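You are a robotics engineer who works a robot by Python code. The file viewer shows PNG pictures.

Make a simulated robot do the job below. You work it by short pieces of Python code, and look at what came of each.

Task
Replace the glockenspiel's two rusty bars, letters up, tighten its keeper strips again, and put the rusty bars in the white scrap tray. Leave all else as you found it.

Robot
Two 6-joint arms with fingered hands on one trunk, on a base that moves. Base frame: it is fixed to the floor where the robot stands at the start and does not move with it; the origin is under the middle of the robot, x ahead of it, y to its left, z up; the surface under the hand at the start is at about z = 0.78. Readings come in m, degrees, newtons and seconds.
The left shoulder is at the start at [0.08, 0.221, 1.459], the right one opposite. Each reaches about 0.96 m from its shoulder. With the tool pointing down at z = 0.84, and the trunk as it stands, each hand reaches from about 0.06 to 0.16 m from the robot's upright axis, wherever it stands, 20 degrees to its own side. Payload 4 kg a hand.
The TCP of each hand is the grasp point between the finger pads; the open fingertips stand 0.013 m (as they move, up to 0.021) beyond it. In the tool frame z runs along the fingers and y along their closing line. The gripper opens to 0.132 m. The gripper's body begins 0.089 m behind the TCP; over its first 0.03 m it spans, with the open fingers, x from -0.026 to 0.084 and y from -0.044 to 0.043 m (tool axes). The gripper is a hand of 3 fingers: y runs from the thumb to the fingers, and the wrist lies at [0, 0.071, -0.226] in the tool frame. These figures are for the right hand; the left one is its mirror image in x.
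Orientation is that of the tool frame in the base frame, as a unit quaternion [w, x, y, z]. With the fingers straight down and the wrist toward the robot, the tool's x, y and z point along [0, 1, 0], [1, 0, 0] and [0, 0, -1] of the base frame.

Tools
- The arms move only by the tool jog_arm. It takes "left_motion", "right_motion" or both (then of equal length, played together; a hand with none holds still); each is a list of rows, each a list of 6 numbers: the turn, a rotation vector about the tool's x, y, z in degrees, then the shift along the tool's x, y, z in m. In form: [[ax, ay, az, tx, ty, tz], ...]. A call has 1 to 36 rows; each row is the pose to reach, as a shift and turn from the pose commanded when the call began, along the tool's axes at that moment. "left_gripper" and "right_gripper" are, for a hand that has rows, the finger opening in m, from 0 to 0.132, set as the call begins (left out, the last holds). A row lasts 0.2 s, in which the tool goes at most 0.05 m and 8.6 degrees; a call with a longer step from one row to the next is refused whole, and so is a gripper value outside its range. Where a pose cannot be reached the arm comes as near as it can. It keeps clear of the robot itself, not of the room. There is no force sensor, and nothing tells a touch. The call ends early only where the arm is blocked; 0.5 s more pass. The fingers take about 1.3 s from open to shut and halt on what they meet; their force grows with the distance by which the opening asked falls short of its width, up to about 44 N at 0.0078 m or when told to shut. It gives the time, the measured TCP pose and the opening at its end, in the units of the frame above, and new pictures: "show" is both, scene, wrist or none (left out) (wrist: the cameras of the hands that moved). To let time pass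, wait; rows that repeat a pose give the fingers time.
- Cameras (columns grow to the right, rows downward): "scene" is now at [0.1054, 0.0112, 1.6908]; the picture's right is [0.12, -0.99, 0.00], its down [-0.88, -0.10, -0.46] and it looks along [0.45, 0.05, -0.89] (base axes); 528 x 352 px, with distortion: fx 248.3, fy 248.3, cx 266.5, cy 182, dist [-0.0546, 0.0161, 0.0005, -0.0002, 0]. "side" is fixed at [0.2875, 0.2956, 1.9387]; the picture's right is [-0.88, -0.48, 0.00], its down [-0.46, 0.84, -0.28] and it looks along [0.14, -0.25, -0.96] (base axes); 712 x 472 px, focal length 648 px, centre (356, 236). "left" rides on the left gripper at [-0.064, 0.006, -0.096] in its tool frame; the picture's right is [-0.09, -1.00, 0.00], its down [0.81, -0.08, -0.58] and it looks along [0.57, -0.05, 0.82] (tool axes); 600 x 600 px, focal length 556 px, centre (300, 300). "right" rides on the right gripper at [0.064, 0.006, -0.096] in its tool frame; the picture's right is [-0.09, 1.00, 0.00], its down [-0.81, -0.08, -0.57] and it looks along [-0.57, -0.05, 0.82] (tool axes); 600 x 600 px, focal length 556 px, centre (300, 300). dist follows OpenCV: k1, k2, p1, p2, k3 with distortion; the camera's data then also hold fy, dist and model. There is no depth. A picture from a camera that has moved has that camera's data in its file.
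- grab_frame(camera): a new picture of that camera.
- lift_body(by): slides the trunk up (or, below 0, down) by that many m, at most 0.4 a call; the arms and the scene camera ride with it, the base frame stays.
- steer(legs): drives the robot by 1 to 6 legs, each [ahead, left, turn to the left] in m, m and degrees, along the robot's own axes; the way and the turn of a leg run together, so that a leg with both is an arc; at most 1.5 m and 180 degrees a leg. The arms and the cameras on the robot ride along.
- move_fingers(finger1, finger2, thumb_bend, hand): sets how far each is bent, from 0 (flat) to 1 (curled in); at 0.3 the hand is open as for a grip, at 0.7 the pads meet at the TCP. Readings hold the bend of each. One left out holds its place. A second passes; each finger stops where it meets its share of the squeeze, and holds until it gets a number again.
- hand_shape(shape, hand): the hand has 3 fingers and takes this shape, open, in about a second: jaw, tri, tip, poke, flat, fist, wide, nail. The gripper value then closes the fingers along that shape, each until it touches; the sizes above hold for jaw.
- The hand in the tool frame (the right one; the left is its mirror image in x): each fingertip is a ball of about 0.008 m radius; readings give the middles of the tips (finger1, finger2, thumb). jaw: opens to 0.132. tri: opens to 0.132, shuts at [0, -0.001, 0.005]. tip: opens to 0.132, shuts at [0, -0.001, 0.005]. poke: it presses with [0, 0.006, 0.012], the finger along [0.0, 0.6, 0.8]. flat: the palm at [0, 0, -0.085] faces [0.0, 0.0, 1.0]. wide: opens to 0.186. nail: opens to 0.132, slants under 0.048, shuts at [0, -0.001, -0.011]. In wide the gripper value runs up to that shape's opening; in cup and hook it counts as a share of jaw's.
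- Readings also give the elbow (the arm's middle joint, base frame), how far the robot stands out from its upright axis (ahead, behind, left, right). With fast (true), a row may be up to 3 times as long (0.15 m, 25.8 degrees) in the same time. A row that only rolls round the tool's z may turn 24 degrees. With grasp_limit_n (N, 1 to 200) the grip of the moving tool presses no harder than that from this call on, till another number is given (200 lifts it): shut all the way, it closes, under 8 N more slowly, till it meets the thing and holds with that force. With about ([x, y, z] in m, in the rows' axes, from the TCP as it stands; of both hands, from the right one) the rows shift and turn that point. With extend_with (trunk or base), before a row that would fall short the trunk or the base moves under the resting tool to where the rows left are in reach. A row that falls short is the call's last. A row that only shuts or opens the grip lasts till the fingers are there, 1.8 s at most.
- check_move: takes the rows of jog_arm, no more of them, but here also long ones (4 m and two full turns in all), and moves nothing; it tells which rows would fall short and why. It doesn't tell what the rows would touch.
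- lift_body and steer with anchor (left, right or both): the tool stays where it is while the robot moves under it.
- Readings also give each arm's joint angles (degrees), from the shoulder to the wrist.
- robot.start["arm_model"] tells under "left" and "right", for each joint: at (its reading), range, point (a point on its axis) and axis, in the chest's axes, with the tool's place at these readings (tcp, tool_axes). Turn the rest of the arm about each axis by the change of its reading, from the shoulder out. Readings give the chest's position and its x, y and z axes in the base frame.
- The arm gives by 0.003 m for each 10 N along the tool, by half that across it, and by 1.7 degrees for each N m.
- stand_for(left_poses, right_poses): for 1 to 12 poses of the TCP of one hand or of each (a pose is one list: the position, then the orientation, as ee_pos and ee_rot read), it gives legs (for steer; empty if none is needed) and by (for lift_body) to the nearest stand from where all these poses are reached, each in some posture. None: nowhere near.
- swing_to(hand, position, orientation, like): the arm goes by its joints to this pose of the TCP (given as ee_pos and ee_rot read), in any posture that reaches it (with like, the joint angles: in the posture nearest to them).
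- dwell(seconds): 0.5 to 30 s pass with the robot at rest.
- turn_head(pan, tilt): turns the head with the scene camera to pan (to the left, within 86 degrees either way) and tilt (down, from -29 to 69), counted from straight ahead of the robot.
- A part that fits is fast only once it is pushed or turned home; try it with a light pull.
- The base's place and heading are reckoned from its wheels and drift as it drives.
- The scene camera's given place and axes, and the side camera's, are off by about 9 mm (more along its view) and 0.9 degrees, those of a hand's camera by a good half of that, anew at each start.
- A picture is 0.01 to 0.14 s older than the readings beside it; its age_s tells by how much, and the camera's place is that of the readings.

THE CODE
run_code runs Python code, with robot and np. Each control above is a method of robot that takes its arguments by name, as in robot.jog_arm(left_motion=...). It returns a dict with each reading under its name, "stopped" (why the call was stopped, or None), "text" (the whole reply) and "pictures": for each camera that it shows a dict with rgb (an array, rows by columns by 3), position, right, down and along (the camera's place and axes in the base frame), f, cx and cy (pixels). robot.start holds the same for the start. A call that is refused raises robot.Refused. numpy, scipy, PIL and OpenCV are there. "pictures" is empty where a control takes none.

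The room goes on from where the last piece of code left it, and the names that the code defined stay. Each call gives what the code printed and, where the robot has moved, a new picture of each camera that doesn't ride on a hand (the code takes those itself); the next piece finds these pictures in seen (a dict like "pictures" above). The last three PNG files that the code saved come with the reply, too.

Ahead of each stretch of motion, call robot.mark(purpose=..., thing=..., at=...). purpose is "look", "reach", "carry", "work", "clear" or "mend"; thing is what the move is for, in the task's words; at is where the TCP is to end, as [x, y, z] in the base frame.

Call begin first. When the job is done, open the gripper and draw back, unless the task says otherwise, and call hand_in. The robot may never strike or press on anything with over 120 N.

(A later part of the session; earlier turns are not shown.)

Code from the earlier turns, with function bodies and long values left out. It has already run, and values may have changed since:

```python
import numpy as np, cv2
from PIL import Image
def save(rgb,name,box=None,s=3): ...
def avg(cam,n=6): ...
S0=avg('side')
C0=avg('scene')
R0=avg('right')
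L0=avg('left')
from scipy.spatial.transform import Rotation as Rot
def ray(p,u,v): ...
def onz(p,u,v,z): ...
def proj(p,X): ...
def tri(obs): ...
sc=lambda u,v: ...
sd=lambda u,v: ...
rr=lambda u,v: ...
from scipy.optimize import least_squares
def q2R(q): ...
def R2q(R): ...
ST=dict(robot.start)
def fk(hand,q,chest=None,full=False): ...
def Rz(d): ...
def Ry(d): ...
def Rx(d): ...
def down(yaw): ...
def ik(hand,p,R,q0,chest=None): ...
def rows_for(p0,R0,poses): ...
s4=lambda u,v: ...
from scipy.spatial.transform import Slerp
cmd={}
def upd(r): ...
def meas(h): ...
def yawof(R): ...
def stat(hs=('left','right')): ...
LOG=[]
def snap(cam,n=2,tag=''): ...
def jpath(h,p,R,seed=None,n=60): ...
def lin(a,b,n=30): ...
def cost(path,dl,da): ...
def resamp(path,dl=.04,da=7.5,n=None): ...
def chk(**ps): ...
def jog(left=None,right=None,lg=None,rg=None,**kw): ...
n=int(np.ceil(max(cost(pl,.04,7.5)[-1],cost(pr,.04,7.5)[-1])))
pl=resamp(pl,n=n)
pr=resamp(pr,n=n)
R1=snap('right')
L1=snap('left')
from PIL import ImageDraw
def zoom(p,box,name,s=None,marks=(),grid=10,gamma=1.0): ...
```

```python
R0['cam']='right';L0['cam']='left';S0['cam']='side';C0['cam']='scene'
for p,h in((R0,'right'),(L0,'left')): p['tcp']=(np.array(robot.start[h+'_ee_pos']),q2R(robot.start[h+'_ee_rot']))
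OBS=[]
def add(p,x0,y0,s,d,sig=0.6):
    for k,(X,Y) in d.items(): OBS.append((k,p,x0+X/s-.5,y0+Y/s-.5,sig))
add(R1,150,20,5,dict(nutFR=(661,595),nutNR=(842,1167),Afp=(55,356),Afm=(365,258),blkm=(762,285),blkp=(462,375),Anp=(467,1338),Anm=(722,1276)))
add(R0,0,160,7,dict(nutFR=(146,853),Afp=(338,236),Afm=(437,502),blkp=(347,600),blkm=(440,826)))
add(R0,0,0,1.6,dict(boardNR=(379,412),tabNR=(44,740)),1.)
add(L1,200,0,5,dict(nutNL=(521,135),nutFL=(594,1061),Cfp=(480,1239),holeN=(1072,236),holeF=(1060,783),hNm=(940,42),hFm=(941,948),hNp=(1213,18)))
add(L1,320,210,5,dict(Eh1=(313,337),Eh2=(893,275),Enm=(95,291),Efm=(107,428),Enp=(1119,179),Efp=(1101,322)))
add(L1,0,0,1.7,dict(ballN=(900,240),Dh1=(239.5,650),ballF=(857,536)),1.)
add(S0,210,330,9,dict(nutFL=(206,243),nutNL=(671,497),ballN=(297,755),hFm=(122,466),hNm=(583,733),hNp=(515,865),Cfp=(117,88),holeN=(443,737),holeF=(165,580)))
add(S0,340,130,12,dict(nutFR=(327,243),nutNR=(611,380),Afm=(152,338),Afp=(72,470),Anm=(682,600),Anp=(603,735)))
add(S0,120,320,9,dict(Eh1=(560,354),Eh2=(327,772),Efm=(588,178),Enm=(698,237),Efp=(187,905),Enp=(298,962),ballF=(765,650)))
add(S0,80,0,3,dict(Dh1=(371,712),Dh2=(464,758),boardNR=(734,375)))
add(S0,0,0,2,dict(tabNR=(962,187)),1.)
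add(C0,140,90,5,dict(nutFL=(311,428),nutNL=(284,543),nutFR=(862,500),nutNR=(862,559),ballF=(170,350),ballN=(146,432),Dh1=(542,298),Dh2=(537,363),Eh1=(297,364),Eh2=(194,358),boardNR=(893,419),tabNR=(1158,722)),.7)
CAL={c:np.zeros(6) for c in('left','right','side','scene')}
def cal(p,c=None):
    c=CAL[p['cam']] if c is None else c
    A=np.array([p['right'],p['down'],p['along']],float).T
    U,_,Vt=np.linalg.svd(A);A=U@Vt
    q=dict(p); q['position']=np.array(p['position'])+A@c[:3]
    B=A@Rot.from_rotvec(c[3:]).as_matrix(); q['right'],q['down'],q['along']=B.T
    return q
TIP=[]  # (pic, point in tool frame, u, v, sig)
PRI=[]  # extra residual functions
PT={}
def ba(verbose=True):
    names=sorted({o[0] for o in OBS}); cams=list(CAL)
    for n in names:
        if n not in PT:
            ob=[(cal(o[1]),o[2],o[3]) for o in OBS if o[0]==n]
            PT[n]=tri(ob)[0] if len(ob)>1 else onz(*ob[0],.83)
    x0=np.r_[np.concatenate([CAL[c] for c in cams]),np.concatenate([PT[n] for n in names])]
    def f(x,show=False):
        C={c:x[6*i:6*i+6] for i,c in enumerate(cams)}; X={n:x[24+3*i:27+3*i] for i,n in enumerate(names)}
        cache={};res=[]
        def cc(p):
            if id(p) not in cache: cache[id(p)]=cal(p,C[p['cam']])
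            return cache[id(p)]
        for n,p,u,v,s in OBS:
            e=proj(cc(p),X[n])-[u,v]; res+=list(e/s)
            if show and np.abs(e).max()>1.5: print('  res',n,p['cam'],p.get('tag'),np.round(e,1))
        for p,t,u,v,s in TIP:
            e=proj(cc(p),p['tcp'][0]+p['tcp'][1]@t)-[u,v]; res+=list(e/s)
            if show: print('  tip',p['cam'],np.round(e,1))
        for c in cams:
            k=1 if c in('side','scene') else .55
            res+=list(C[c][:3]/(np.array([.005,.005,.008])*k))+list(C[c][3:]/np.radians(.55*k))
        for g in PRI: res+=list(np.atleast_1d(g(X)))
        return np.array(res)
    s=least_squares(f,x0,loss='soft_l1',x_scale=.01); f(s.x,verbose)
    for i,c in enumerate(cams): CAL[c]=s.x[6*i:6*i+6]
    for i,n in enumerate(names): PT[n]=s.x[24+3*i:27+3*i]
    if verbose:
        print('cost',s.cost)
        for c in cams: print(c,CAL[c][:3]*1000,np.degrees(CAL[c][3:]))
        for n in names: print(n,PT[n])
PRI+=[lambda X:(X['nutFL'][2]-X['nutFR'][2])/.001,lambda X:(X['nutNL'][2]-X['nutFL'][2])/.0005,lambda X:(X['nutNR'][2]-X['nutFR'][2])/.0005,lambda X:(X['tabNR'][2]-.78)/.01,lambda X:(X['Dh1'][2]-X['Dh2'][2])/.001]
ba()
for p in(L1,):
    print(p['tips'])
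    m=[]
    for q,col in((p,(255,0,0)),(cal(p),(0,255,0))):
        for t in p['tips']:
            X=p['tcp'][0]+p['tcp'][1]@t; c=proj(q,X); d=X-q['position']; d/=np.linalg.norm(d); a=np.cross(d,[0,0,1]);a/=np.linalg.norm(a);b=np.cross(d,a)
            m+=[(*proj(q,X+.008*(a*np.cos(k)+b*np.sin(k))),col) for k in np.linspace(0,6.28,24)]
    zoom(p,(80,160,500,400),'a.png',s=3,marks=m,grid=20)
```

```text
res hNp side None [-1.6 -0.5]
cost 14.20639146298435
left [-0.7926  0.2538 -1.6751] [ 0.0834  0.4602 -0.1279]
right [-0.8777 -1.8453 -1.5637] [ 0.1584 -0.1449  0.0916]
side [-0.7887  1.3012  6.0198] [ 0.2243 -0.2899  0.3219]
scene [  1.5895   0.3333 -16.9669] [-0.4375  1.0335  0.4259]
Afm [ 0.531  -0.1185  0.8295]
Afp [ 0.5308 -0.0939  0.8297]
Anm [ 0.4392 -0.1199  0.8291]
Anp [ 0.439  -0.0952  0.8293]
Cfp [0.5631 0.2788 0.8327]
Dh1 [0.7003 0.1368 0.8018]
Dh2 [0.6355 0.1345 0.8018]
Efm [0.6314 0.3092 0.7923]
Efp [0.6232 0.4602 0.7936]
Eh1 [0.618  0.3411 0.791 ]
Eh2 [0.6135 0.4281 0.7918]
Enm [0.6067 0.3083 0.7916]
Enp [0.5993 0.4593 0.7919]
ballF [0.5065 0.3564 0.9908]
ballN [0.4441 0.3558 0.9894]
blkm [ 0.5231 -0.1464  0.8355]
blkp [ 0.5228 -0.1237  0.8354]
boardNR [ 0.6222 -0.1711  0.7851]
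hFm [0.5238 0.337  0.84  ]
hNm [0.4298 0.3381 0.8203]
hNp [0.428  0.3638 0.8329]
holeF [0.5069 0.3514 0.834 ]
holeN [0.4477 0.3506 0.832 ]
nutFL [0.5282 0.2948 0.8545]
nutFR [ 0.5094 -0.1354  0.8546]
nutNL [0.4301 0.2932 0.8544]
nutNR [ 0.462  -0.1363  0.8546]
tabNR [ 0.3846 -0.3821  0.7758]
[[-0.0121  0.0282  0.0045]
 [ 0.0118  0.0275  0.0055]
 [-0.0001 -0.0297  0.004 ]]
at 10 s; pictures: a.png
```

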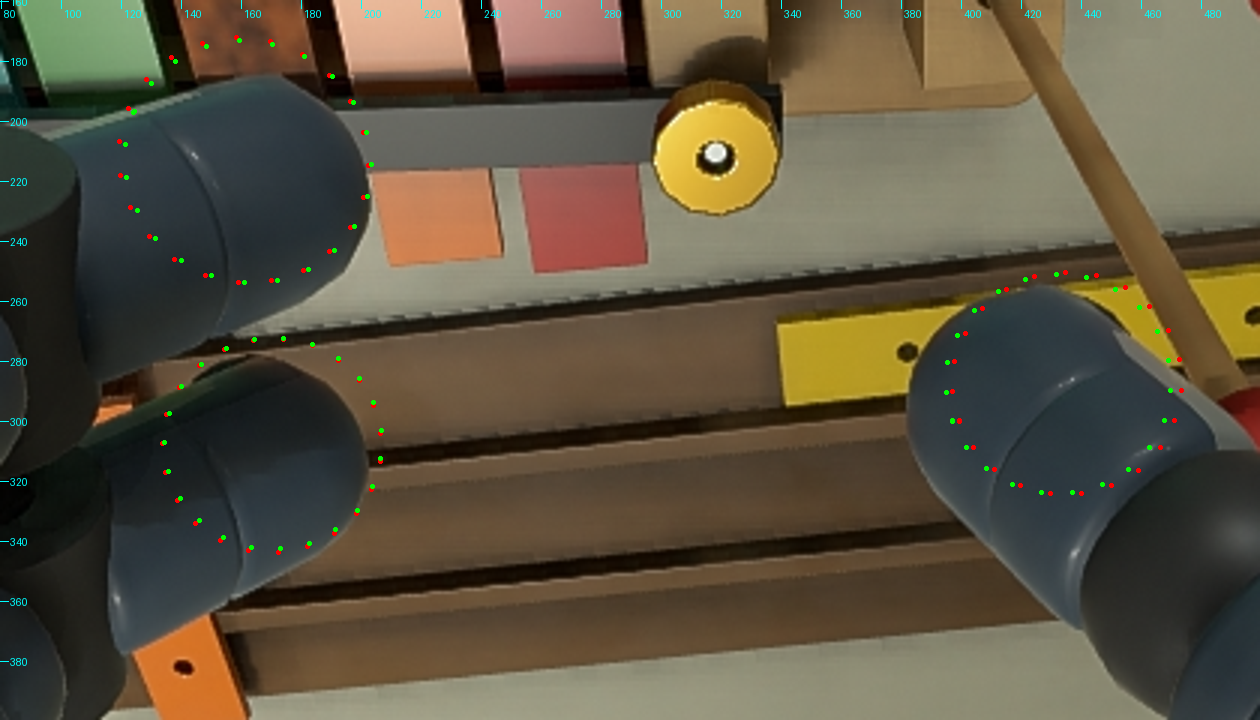

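```python
c=cal(R1); z=PT['nutFR'][2]
g=lambda X,Y,z,c=c:onz(c,150+X/5-.5,20+Y/5-.5,z)
vs=[(608,423),(702,423),(786,466),(835,540),(835,634),(789,716),(712,765),(624,766),(543,722),(491,646),(486,554),(528,473)]
V=np.array([g(*v,z) for v in vs]); cen=V.mean(0); print('nut',cen,np.linalg.norm(V-cen,axis=1))
print('hole',np.linalg.norm(g(609,595,z)-g(711,595,z)),'stud',np.linalg.norm(g(630,583,z-.004)-g(691,583,z-.004)))
# heights by vertical edges
def zfor(p,xy,u,v):
    o,d=ray(p,u,v); t=((np.array(xy[:2])-o[:2])@d[:2])/(d[:2]@d[:2]); X=o+d*t; return X[2],np.linalg.norm(X[:2]-xy[:2])
print('stud top',zfor(c,PT['nutFR'],150+660/5-.5,20+583/5-.5),zfor(c,PT['nutNR'],150+841/5-.5,20+1143/5-.5))
a=g(880,1036,z); print('nut bottom',zfor(c,a,150+878/5-.5,20+978/5-.5)); a=g(702,423,z); print(zfor(c,a,150+700/5-.5,20+378/5-.5))
for zz in(.840,.842,.844):
    print(zz,'strip edges',g(0,598,zz),g(500,480,zz),g(0,778,zz),g(500,670,zz),'end',g(829,399,zz),g(862,587,zz))
print('strip bottom corner',g(828,381,.8355),g(965,941,.8355))
# finger geometry in tool frame
c=cal(L1);p0,R_=L1['tcp']
def intool(u,v,x):
    o,d=ray(c,u,v);o=R_.T@(o-p0);d=R_.T@d;return o+d*(x-o[0])/d[0]
for n,u,v,x in[('thumb tip',419,293,0),('thumb j',493,350,0),('thumb j2',610,520,0),('thumb back',484,306,0),('thumb back',450,271,0),('thumb back',560,362,0),('thumb back',600,388,0),('thumb in',385,310,0),('thumb in',440,368,0),('f cap',57,217,-.021),('f2 cap',72,327,.003),('f tip',168,220,-.012)]:
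    print(n,intool(u,v,x))
```

```text
nut [ 0.5093 -0.1354  0.8546] [0.0123 0.0122 0.0124 0.0126 0.0123 0.0123 0.0127 0.0126 0.0124 0.0125
 0.0123 0.0123]
hole 0.007049648447189035 stud 0.004294260308848056
stud top (np.float64(0.8519611737807617), np.float64(0.00014497921639370647)) (np.float64(0.8507432514951836), np.float64(1.7837044591561026e-05))
nut bottom (np.float64(0.8448360444866168), np.float64(0.0002077373627020291))
(np.float64(0.8436812684087469), np.float64(0.00030658285089795524))
0.84 strip edges [ 0.5176 -0.0861  0.84  ] [ 0.516  -0.1247  0.84  ] [ 0.5045 -0.0802  0.84  ] [ 0.5025 -0.1203  0.84  ] end [ 0.5153 -0.1492  0.84  ] [ 0.5015 -0.1482  0.84  ]
0.842 strip edges [ 0.5181 -0.0868  0.842 ] [ 0.5166 -0.1251  0.842 ] [ 0.5051 -0.081   0.842 ] [ 0.5032 -0.1206  0.842 ] end [ 0.5158 -0.1493  0.842 ] [ 0.5021 -0.1483  0.842 ]
0.844 strip edges [ 0.5186 -0.0875  0.844 ] [ 0.5171 -0.1254  0.844 ] [ 0.5058 -0.0817  0.844 ] [ 0.5038 -0.121   0.844 ] end [ 0.5164 -0.1494  0.844 ] [ 0.5028 -0.1484  0.844 ]
strip bottom corner [ 0.5153 -0.1493  0.8355] [ 0.4692 -0.149   0.8355]
thumb tip [ 0.     -0.0264  0.0015]
thumb j [ 0.     -0.0375 -0.0162]
thumb j2 [ 0.     -0.0434 -0.0519]
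thumb back [ 0.     -0.0399 -0.0015]
thumb back [ 0.     -0.0357  0.0119]
thumb back [ 0.     -0.0498 -0.0183]
thumb back [ 0.     -0.0546 -0.0248]
thumb in [ 0.     -0.018  -0.0058]
thumb in [ 0.     -0.0258 -0.0225]
f cap [-0.021   0.0403 -0.0171]
f2 cap [ 0.003   0.0418 -0.0149]
f tip [-0.012   0.0268  0.0022]
at 10 s; pictures: none, as the robot has not moved
```

```python
def rebase(h):
    cmd[h]=meas(h)
def yawpath(p0,y0,p1,y1,n=40,zfun=None):
    out=[]
    for s in np.linspace(0,1,n):
        p=np.array(p0,float)+(np.array(p1,float)-p0)*s
        out.append((p,down(y0+(y1-y0)*s)))
    return out
rebase('left'); cmd['left']=(cmd['left'][0],down(-100))
cmd['right']=(meas('right')[0],down(-100))
tgt=np.r_[PT['nutNR'][:2],0.882]
robot.mark(purpose='reach',thing='near right thumb nut',at=[float(x) for x in tgt])
pr=resamp(yawpath(cmd['right'][0],-100,tgt,-150))
jog(right=pr,rg=0.036)
stat(['right'])
R2=snap('right',tag='R2');S2=snap('side',tag='S2')
c=cal(R2)
zoom(R2,(0,0,600,600),'a.png',s=2,marks=[proj(c,PT[k]) for k in('nutNR','nutFR','Afm','Afp','Anm','Anp','blkm','blkp')],grid=50,gamma=.7)
zoom(S2,(290,30,490,230),'b.png',s=5,grid=20)
```

```text
right p [ 0.4605 -0.1374  0.8825] yaw -149.8 z [ 0.002   0.0035 -1.    ] w 0.0268 bend [0.67, 0.67, 0.64] q [-8.4, -7.3, 0.0, 88.3, 20.2, -44.7, 148.5]
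    meas-cmd mm [-1.5 -1.1  0.5] deg [ 0.2 -0.1  0.2]
t 11.7 chest [0.0024, -0.0007, 1.5765] base [0.0001, -0.0014, -0.0]
at 12 s; pictures: scene, side, a.png, b.png
```

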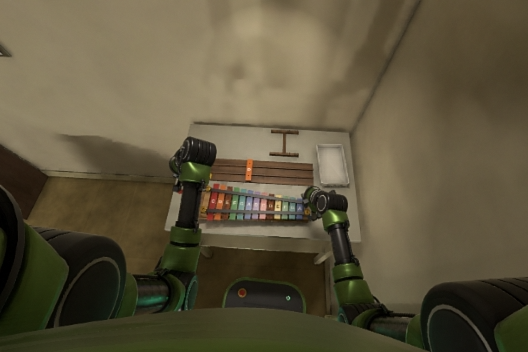

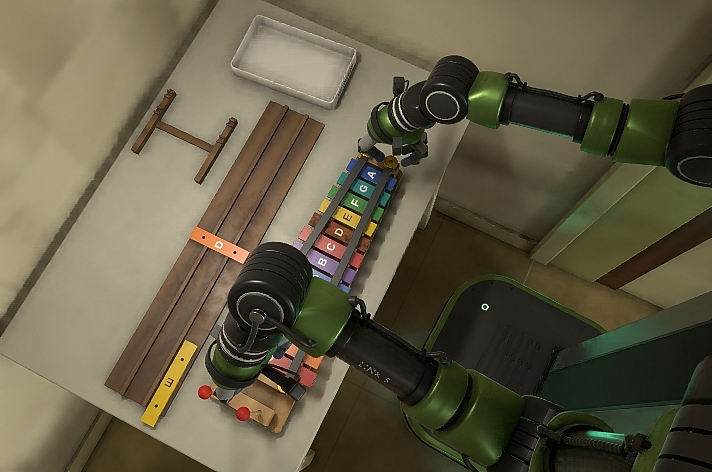

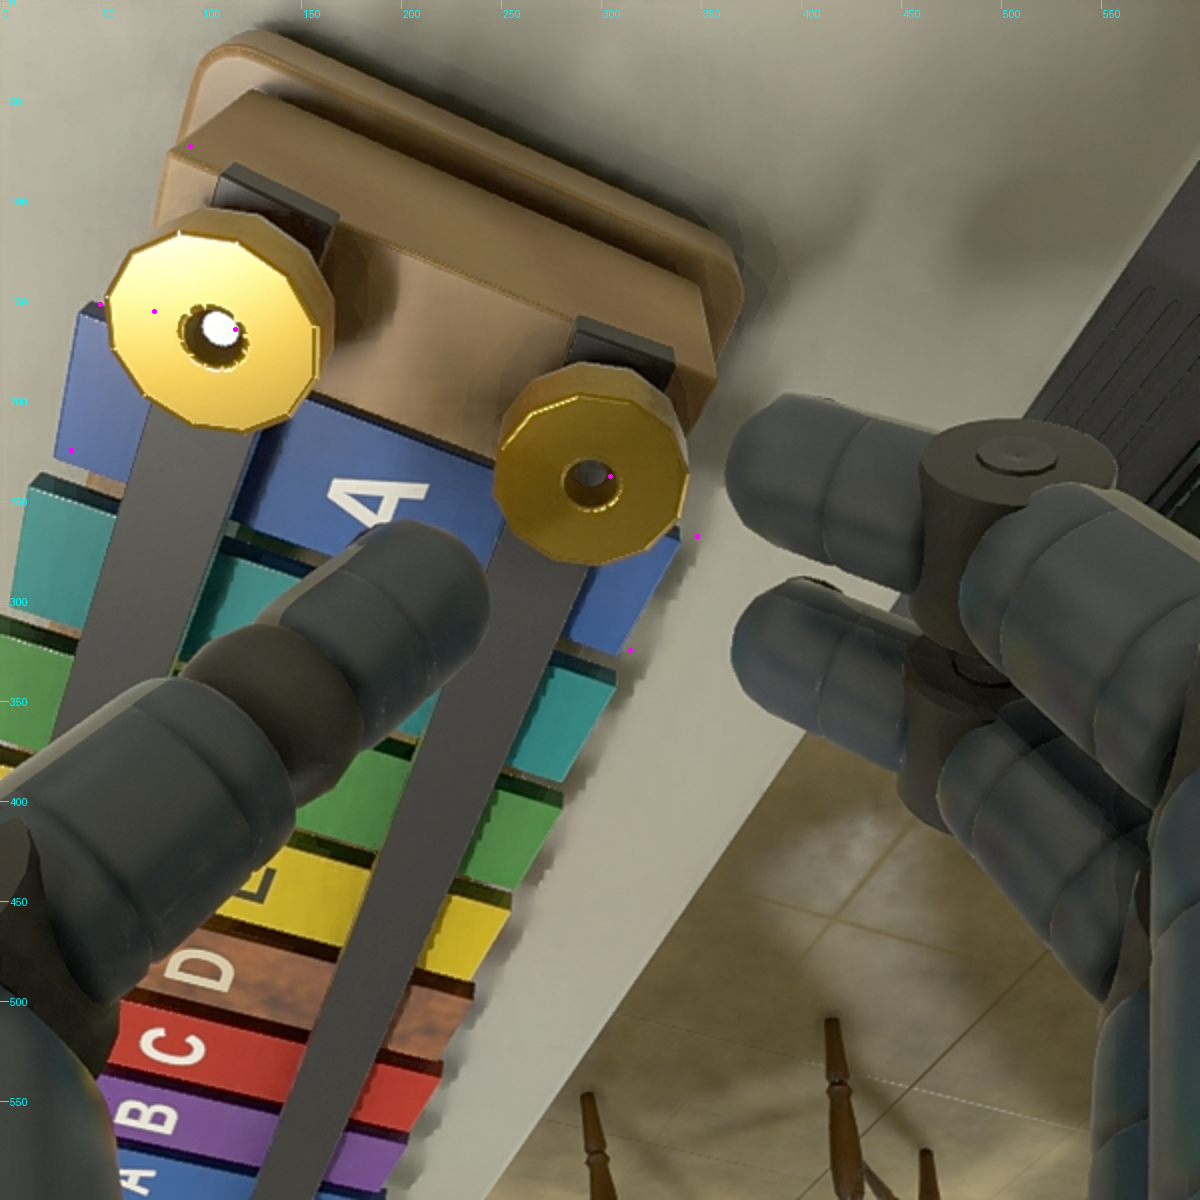

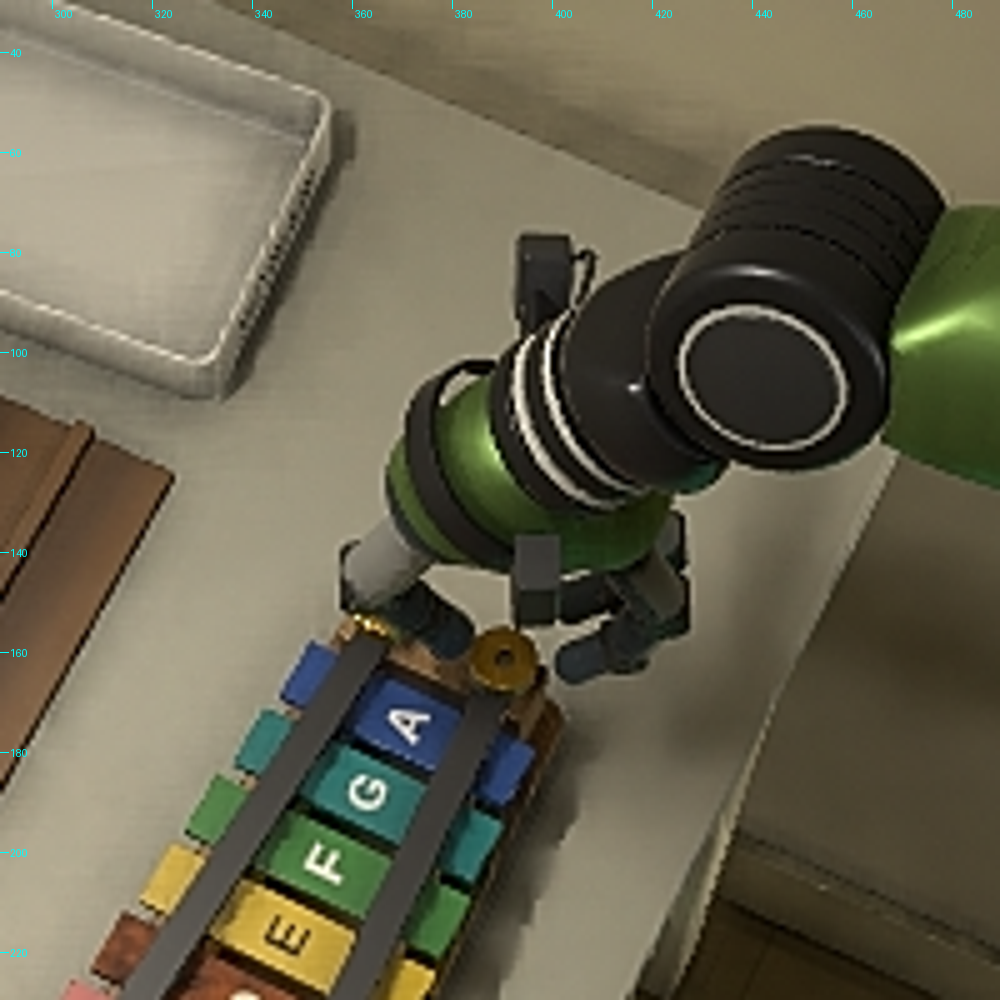

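```python
R2b=snap('right',tag='R2b')
print(R2['position'],R2b['position'],R2['along'],R2b['along'], R2['tips'])
print(robot.check_move(right_motion=[[0,0,0,0,0,0]])['text'])
zoom(R2b,(0,0,600,600),'a.png',s=1,grid=50,gamma=.7)
zoom(R2b,(10,60,190,250),'b.png',s=6,grid=20,gamma=.8)
zoom(R2b,(220,140,400,340),'c.png',s=6,grid=20,gamma=.7)
```

```text
[ 0.4888 -0.1953  0.9773] [ 0.4888 -0.1953  0.9773] [-0.2398  0.5246 -0.8169] [-0.2398  0.5246 -0.8169] [[ 0.011   0.0147  0.0017]
 [-0.0128  0.0151  0.0018]
 [-0.0002 -0.0109 -0.0022]]
every row is in reach
right fingertips at the last pose, as now bent (base frame): [[0.447, -0.157, 0.877], [0.435, -0.137, 0.877], [0.482, -0.123, 0.879]]
at 12 s; pictures: scene, side, a.png, b.png, c.png
```

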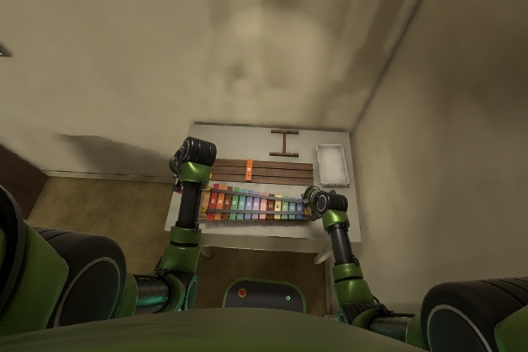

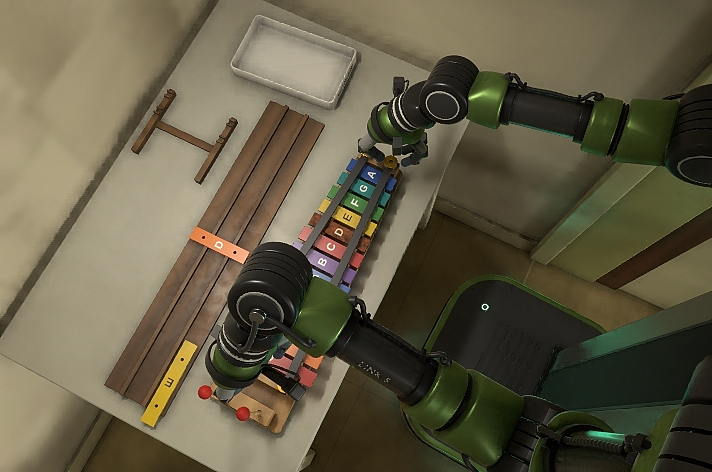

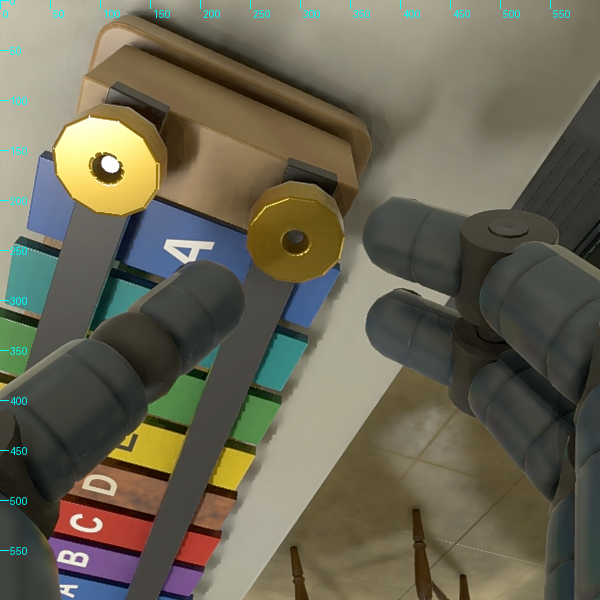

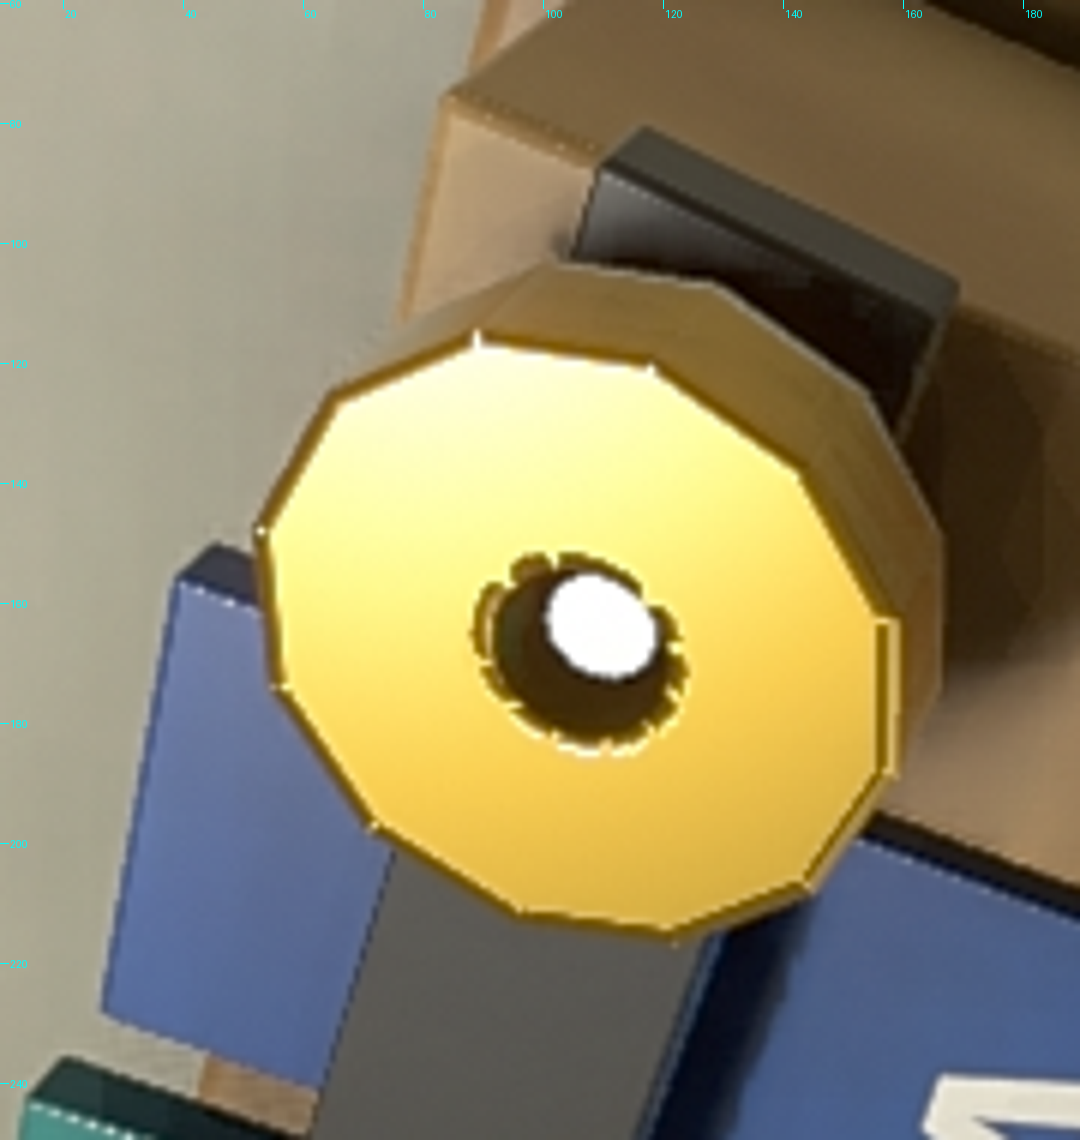

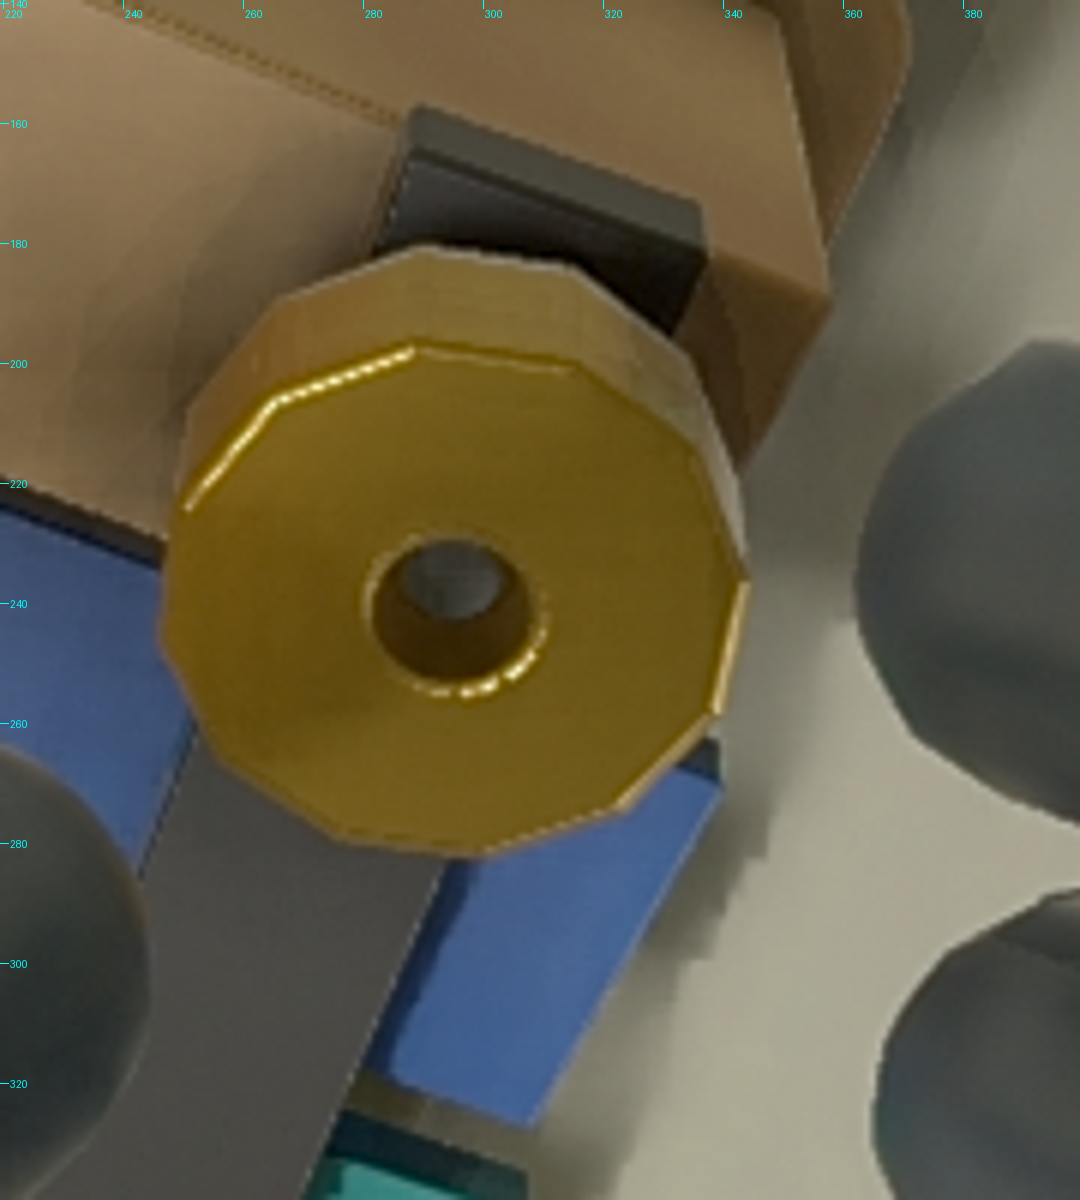

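```python
def polyc(p,x0,y0,s,vs,z=.8546):
    c=cal(p); V=np.array([onz(c,x0+X/s-.5,y0+Y/s-.5,z) for X,Y in vs]); cen=V.mean(0); print('poly',cen,np.linalg.norm(V-cen,axis=1).mean()); return proj(c,cen)
u=polyc(R2b,10,60,6,[(478,338),(654,367),(803,470),(893,621),(892,774),(808,888),(675,940),(516,912),(371,827),(277,688),(259,531),(333,398)]); OBS.append(('nutFR',R2b,*u,.4))
u=polyc(R2b,220,140,6,[(415,345),(577,365),(694,448),(745,585),(718,713),(623,810),(485,853),(338,838),(220,765),(162,640),(186,510),(275,400)]); OBS.append(('nutNR',R2b,*u,.4))
OBS[:]=[o for o in OBS if not(o[0]=='nutFR' and o[1] is R1)]
u=polyc(R1,150,20,5,vs); OBS.append(('nutFR',R1,*u,.4))
add(R2b,10,60,6,dict(Afm=(176,580),Afp=(103,1012),blkm=(445,97),sFRf=(603,166),sFRn=(941,318)))
add(R2b,220,140,6,dict(Anm=(722,790),Anp=(528,1128),sNRf=(412,152),sNRn=(707,254)))
add(R1,150,20,5,dict(sFRf=(829,399),sFRn=(862,587),sNRn=(1015,1106)))
ba()
r=upd(robot.dwell(seconds=0.5)); stat(['right']); print(ST['right_fingertips'])
R2c=snap('right',tag='R2c'); c=cal(R2c); m=[]
for t in R2c['tips']:
    X=R2c['tcp'][0]+R2c['tcp'][1]@t; d=X-c['position']; d/=np.linalg.norm(d); a=np.cross(d,[0,0,1]);a/=np.linalg.norm(a);b=np.cross(d,a)
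    m+=[(*proj(c,X+.008*(a*np.cos(k)+b*np.sin(k))),(0,255,0)) for k in np.linspace(0,6.28,24)]
zoom(R2c,(100,150,500,400),'a.png',s=3,marks=m,grid=20,gamma=.7)
```

```text
poly [ 0.5115 -0.1333  0.8546] 0.012230285795892101
poly [ 0.4638 -0.1343  0.8546] 0.012274545170524028
poly [ 0.5093 -0.1354  0.8546] 0.01240261152510297
  res hNp side None [-1.6 -0.5]
cost 25.705642273544942
left [-3.3567  0.8516 -2.0863] [ 0.0733  0.5472 -0.4483]
right [-1.0943 -3.8516 -1.739 ] [-0.0286  0.0403 -0.8206]
side [-1.6434  0.8734 10.2476] [ 0.3475 -0.2845 -0.0911]
scene [  2.1771  -0.6544 -14.154 ] [-0.3795  1.0658  0.047 ]
Afm [ 0.5327 -0.1184  0.8333]
Afp [ 0.532  -0.0943  0.8328]
Anm [ 0.4428 -0.1213  0.8327]
Anp [ 0.4419 -0.0969  0.8323]
Cfp [0.5622 0.2767 0.8353]
Dh1 [0.6994 0.1362 0.8048]
Dh2 [0.6352 0.1336 0.8047]
Efm [0.6297 0.3071 0.7953]
Efp [0.6205 0.457  0.7967]
Eh1 [0.6161 0.3387 0.7941]
Eh2 [0.611  0.4251 0.795 ]
Enm [0.6051 0.3061 0.7947]
Enp [0.5968 0.4559 0.795 ]
ballF [0.5055 0.3538 0.9923]
ballN [0.4434 0.3528 0.991 ]
blkm [ 0.5253 -0.1462  0.8387]
blkp [ 0.5246 -0.1238  0.8385]
boardNR [ 0.6236 -0.1695  0.7887]
hFm [0.5226 0.3342 0.8429]
hNm [0.429  0.3344 0.8255]
hNp [0.4272 0.3601 0.8368]
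holeF [0.5056 0.3483 0.8372]
holeN [0.4468 0.3471 0.8361]
nutFL [0.5272 0.2924 0.8572]
nutFR [ 0.5115 -0.1356  0.8574]
nutNL [0.4298 0.2903 0.8572]
nutNR [ 0.4651 -0.1372  0.8573]
sFRf [ 0.5178 -0.1488  0.8447]
sFRn [ 0.5044 -0.1484  0.8438]
sNRf [ 0.4553 -0.1022  0.717 ]
sNRn [ 0.4599 -0.1508  0.8442]
tabNR [ 0.3897 -0.3833  0.7795]
right p [ 0.4607 -0.1373  0.8825] yaw -149.6 z [ 0.0012  0.0062 -1.    ] w 0.0354 bend [0.59, 0.59, 0.59] q [-8.5, -7.3, 0.0, 88.3, 20.2, -44.7, 148.4]
    meas-cmd mm [-1.3 -1.   0.5] deg [ 0.4 -0.1  0.4]
t 12.4 chest [0.0025, -0.0007, 1.5765] base [0.0001, -0.0014, -0.0]
[[0.0123, 0.0255, 0.0049], [-0.0122, 0.0245, 0.0051], [0.0006, -0.0271, 0.0037]]
at 12 s; pictures: scene, side, a.png
```

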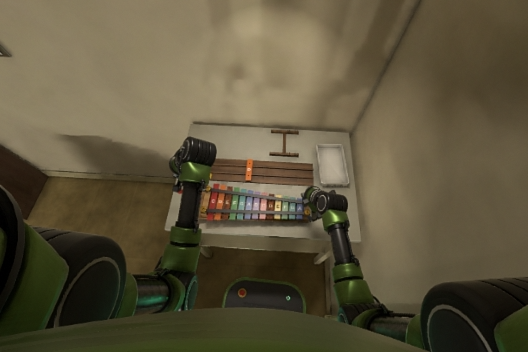

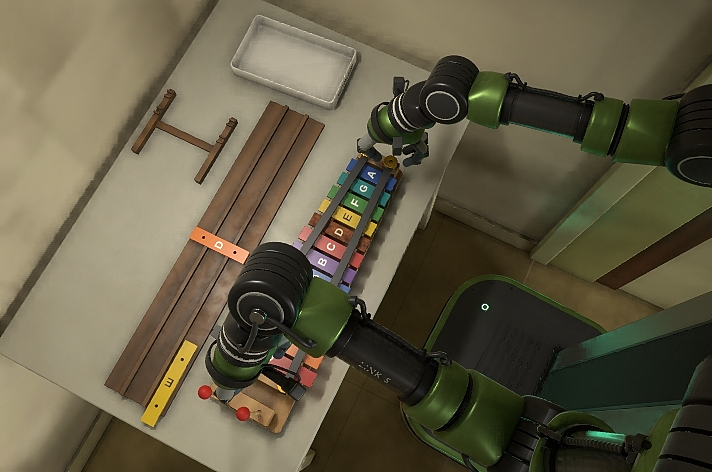

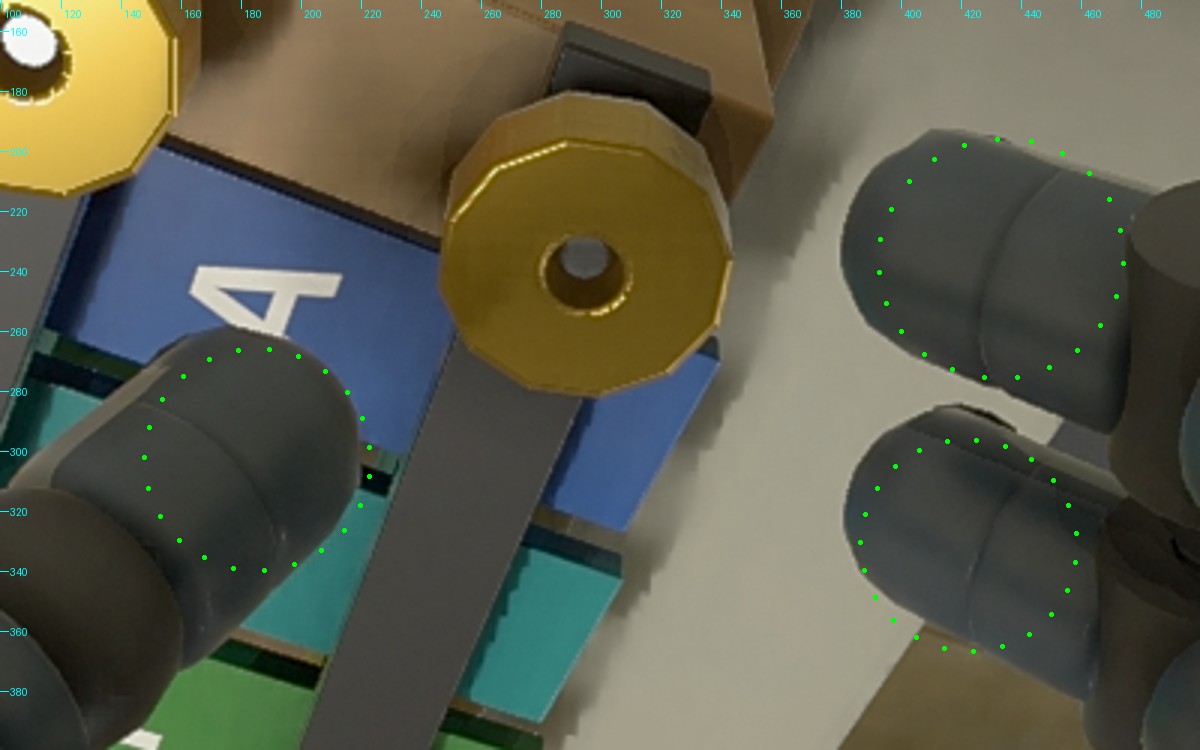

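```python
TIP[:]=[(R2c,np.array([.012,.0252,.005]),421,233,2),(R2c,np.array([-.012,.0252,.005]),417,321,2),(R2c,np.array([0,-.0265,.004]),183,296,2),
(L1,np.array([-.012,.0275,.005]),163,224,2),(L1,np.array([.012,.0275,.005]),167,313,2),(L1,np.array([0,-.0288,.004]),420,292,2)]
OBS[:]=[o for o in OBS if o[0] not in('sNRf','hNm','hNp','hFm')]
ba()
for p in(R0,R1,R2b,R2c,L1):
    A=np.array([p['right'],p['down'],p['along']]); print(p['tcp'][1].T@(p['position']-p['tcp'][0]),(A@p['tcp'][1])[2])
```

```text
tip right [ 1.  -1.5]
  tip right [0.8 1.3]
  tip right [5.7 1.3]
  tip left [ 0.6 -4.6]
  tip left [ 0.2 -0.1]
  tip left [0.  1.3]
cost 31.163082527111786
left [ 0.344  -1.3026 -3.6181] [-0.1443  0.5008 -0.4926]
right [ 0.123  -3.2895 -5.5689] [-0.4905 -0.0925 -0.6007]
side [-1.1424  3.6654 -2.5814] [ 0.4741 -0.2593 -0.243 ]
scene [  1.6124  -0.4218 -23.2525] [-0.3488  1.0538 -0.1552]
Afm [ 0.5324 -0.1192  0.8363]
Afp [ 0.5318 -0.0949  0.8359]
Anm [ 0.442  -0.1217  0.8362]
Anp [ 0.4412 -0.0973  0.8358]
Cfp [0.5619 0.28   0.8345]
Dh1 [0.7015 0.138  0.8028]
Dh2 [0.6365 0.1349 0.8028]
Efm [0.6299 0.3106 0.7945]
Efp [0.6208 0.4614 0.7953]
Eh1 [0.6161 0.3423 0.7935]
Eh2 [0.6111 0.4293 0.7938]
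Enm [0.6049 0.3095 0.7941]
Enp [0.5969 0.4604 0.7936]
ballF [0.5048 0.3581 0.9914]
ballN [0.4418 0.3567 0.9906]
blkm [ 0.5248 -0.1472  0.8417]
blkp [ 0.5242 -0.1247  0.8414]
boardNR [ 0.6238 -0.1703  0.7933]
holeF [0.5042 0.3518 0.838 ]
holeN [0.4451 0.3502 0.8385]
nutFL [0.525  0.2958 0.8599]
nutFR [ 0.5111 -0.1365  0.8604]
nutNL [0.4282 0.2937 0.8598]
nutNR [ 0.4643 -0.1378  0.8603]
sFRf [ 0.5173 -0.1497  0.8476]
sFRn [ 0.5038 -0.1492  0.8467]
sNRn [ 0.4591 -0.1515  0.8474]
tabNR [ 0.3881 -0.3847  0.7852]
[ 0.0636  0.0055 -0.0936] [-0.5717 -0.0517  0.8188]
[ 0.0636  0.0071 -0.0941] [-0.5736 -0.0516  0.8175]
[ 0.0641  0.0043 -0.0949] [-0.5724 -0.0533  0.8182]
[ 0.0636  0.0048 -0.0953] [-0.57   -0.0543  0.8199]
[-0.0637  0.0057 -0.0956] [ 0.5715 -0.0555  0.8187]
at 12 s; pictures: none, as the robot has not moved
```

```python
print(R2b['position'],R2c['position'],R2b['along'],R2c['along'],R2b['right'],R2c['right'])
def nutpose(c,yaw,z,oy=0.0015):
    R=down(yaw); return (np.r_[c[:2],z]-R[:,1]*oy,R)
cmd['right']=(np.array([0.4606,-0.13735,0.8825]),down(-150))
NR=np.array([0.4645,-0.1376,0.859])
g=nutpose(NR,-150,0.860)
robot.mark(purpose='reach',thing='near right thumb nut',at=[float(x) for x in g[0]])
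jog(right=[(g[0]+[0,0,.012],g[1]),(g[0]+[0,0,.004],g[1]),g,g])
stat(['right'])
def tipmarks(p,c=None):
    c=c or cal(p); m=[]
    for t in p['tips']:
        X=p['tcp'][0]+p['tcp'][1]@t; d=X-c['position']; d/=np.linalg.norm(d); a=np.cross(d,[0,0,1]);a/=np.linalg.norm(a);b=np.cross(d,a)
        m+=[(*proj(c,X+.008*(a*np.cos(k)+b*np.sin(k))),(0,255,0)) for k in np.linspace(0,6.28,16)]
    return m
def ringmarks(p,cen,r=.0124,col=(255,0,255)):
    c=cal(p); return [(*proj(c,np.array(cen)+r*np.array([np.cos(k),np.sin(k),0])),col) for k in np.linspace(0,6.28,25)]+[(*proj(c,cen),col)]
R3=snap('right',tag='R3')
zoom(R3,(100,150,500,400),'a.png',s=3,marks=tipmarks(R3)+ringmarks(R3,PT['nutNR']),grid=20,gamma=.7)
```

```text
[ 0.4888 -0.1953  0.9773] [ 0.4886 -0.1952  0.9775] [-0.2398  0.5246 -0.8169] [-0.2402  0.5244 -0.817 ] [-0.9066 -0.422  -0.0049] [-0.9062 -0.4227 -0.0049]
right p [ 0.4657 -0.1359  0.8605] yaw -150.2 z [-0.0027 -0.0007 -1.    ] w 0.0357 bend [0.59, 0.59, 0.59] q [-8.7, -5.4, 0.0, 82.6, 20.7, -41.0, 147.5]
    meas-cmd mm [-0.1  1.   0.5] deg [-0.   0.2 -0.2]
t 13.9 chest [0.0027, -0.0007, 1.5765] base [0.0001, -0.0014, -0.0]
at 14 s; pictures: scene, side, a.png
```

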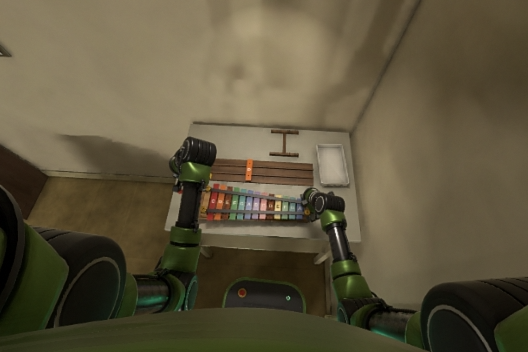

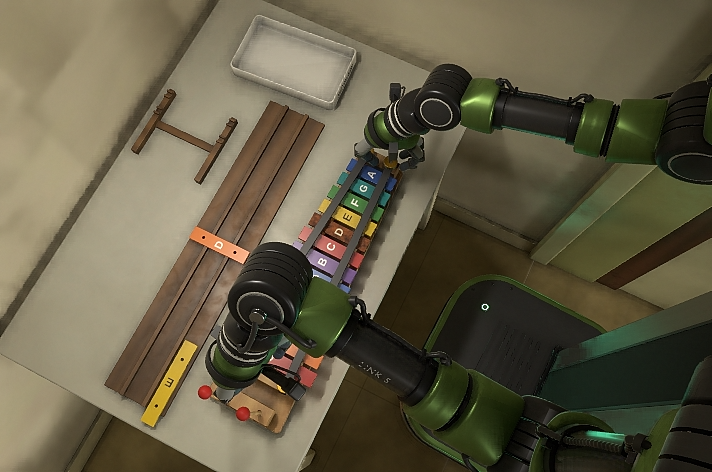

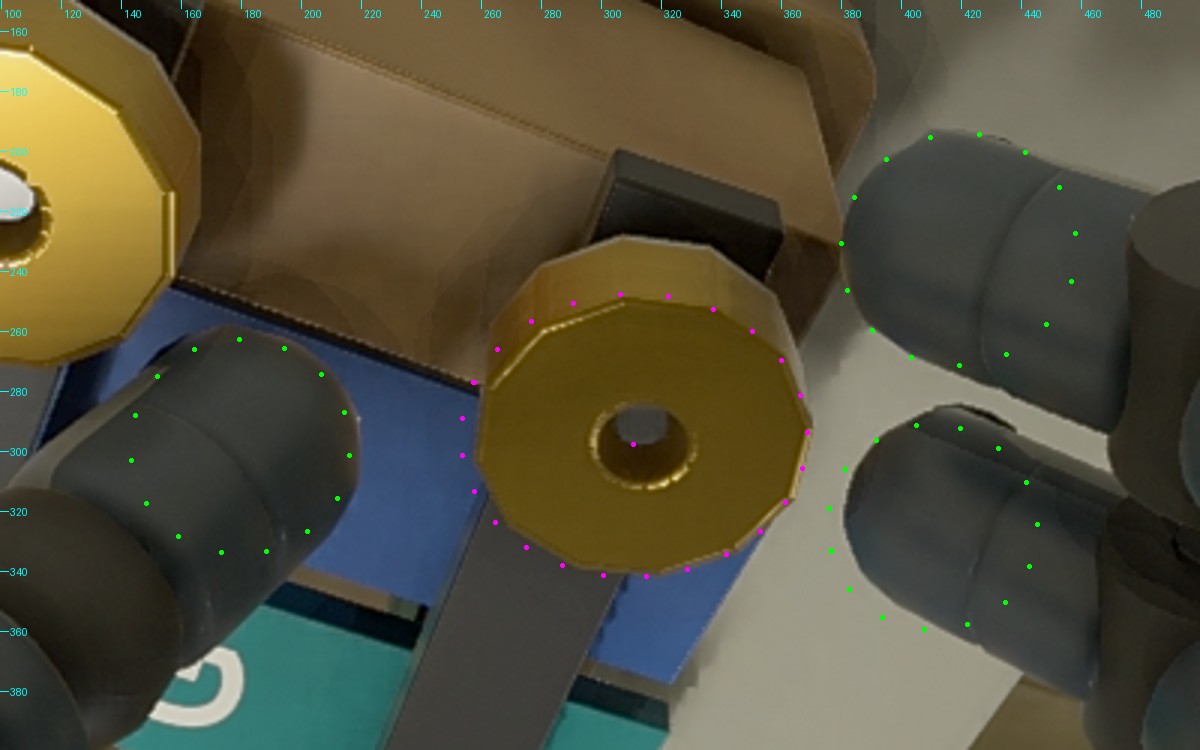

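```python
robot.mark(purpose='work',thing='near right thumb nut',at=[float(x) for x in cmd['right'][0]])
r=jog(right=[cmd['right']]*2,rg=0.0,grasp_limit_n=25)
stat(['right']); print(ST['right_fingertips'])
R4=snap('right',tag='R4'); print(R3['position'],R4['position'])
zoom(R4,(100,150,500,400),'a.png',s=3,marks=tipmarks(R4)+ringmarks(R4,PT['nutNR']),grid=20,gamma=.7)
```

```text
right p [ 0.4673 -0.1365  0.8589] yaw -150.2 z [-0.0027 -0.0007 -1.    ] w 0.0167 bend [0.67, 0.65, 0.65] q [-8.8, -5.3, 0.0, 82.4, 20.5, -40.9, 147.7]
    meas-cmd mm [ 1.5  0.3 -1.1] deg [-0.   0.2 -0.2]
t 16.0 chest [0.0026, -0.0011, 1.5765] base [0.0001, -0.0014, -0.0]
[[0.0126, 0.014, 0.005], [-0.0118, 0.0177, 0.0047], [0.0003, -0.0154, 0.0033]]
[ 0.4929 -0.1942  0.9552] [ 0.4931 -0.1942  0.9539]
at 16 s; pictures: scene, side, a.png
```

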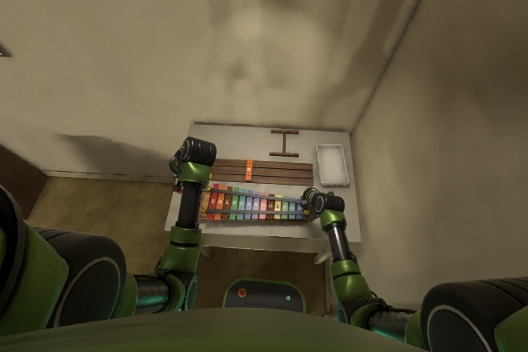

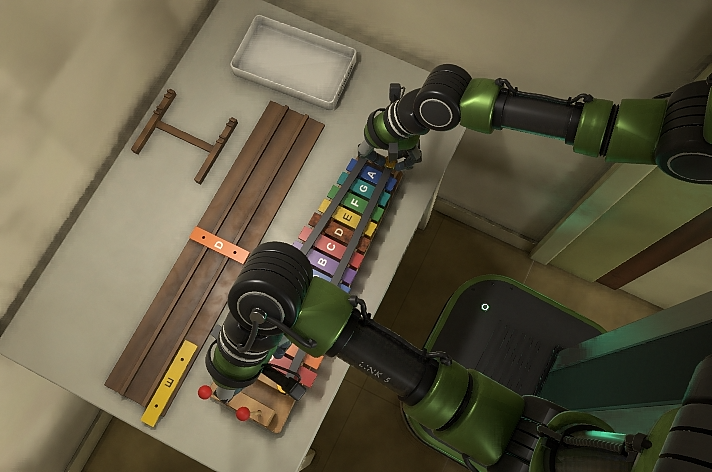

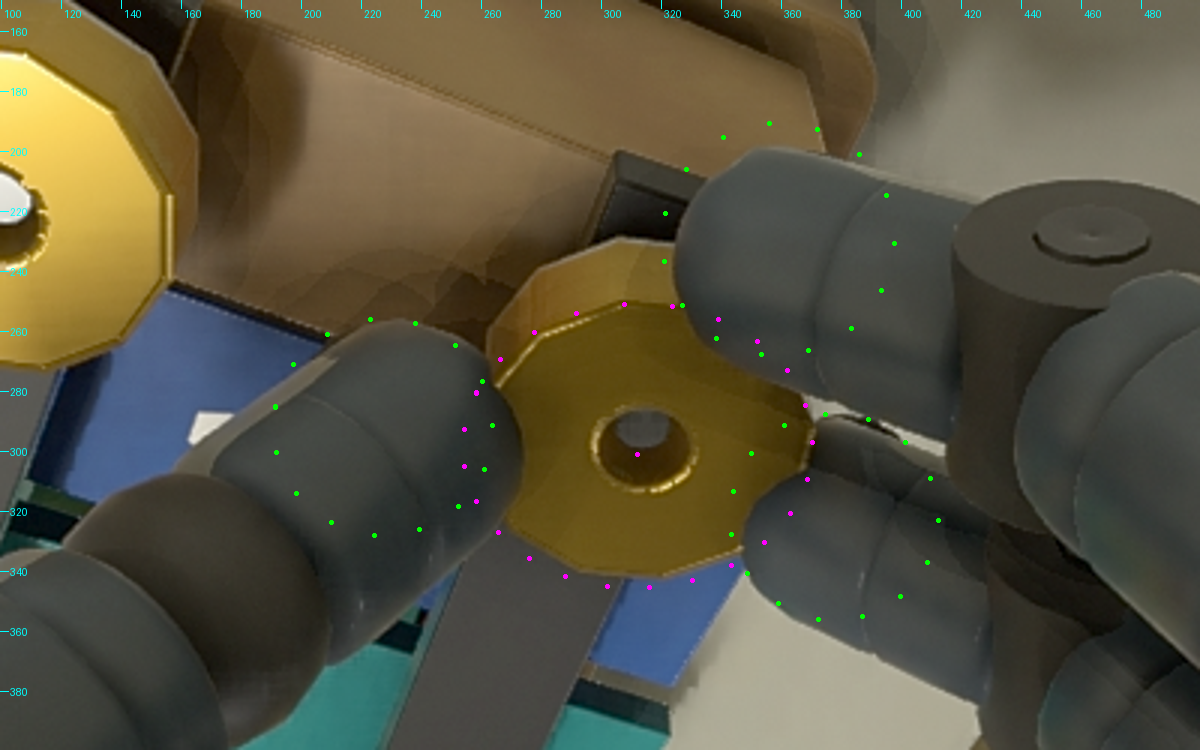

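```python
def turnrows(h,off,y0,y1,dz=0.0,step=8.4):
    p,R=cmd[h]; c=p+R@np.r_[off,0]
    n=int(np.ceil(abs(y1-y0)/step)); out=[]
    for s in np.linspace(0,1,n+1)[1:]:
        Rn=Rz((y1-y0)*s)@R; out.append((c+[0,0,dz*s]-Rn@np.r_[off,0],Rn))
    return out
YAW={'right':-150,'left':-100}
off=[-0.002,0.0026]
r=jog(right=turnrows('right',off,-150,-80,0.0002)); YAW['right']=-80
stat(['right']); print(ST['right_fingertips'])
R5=snap('right',tag='R5'); S5=snap('side',tag='S5')
zoom(R5,(0,0,600,600),'a.png',s=2,marks=ringmarks(R5,PT['nutNR'])+ringmarks(R5,PT['nutFR']),grid=50,gamma=.7)
zoom(R5,(200,200,420,400),'b.png',s=5,grid=20,gamma=.7)
```

```text
right p [ 0.4642 -0.1325  0.8593] yaw -79.9 z [ 0.0062 -0.0015 -1.    ] w 0.0169 bend [0.67, 0.65, 0.65] q [-2.8, 5.2, 0.0, 70.7, 39.8, -83.5, 75.1]
    meas-cmd mm [ 0.1  1.  -0.9] deg [-0.1 -0.4  0.1]
t 18.4 chest [0.0022, -0.0008, 1.5765] base [0.0001, -0.0014, -0.0]
[[0.0126, 0.014, 0.005], [-0.0118, 0.0177, 0.0047], [0.0, -0.0142, 0.0029]]
at 18 s; pictures: scene, side, a.png, b.png
```

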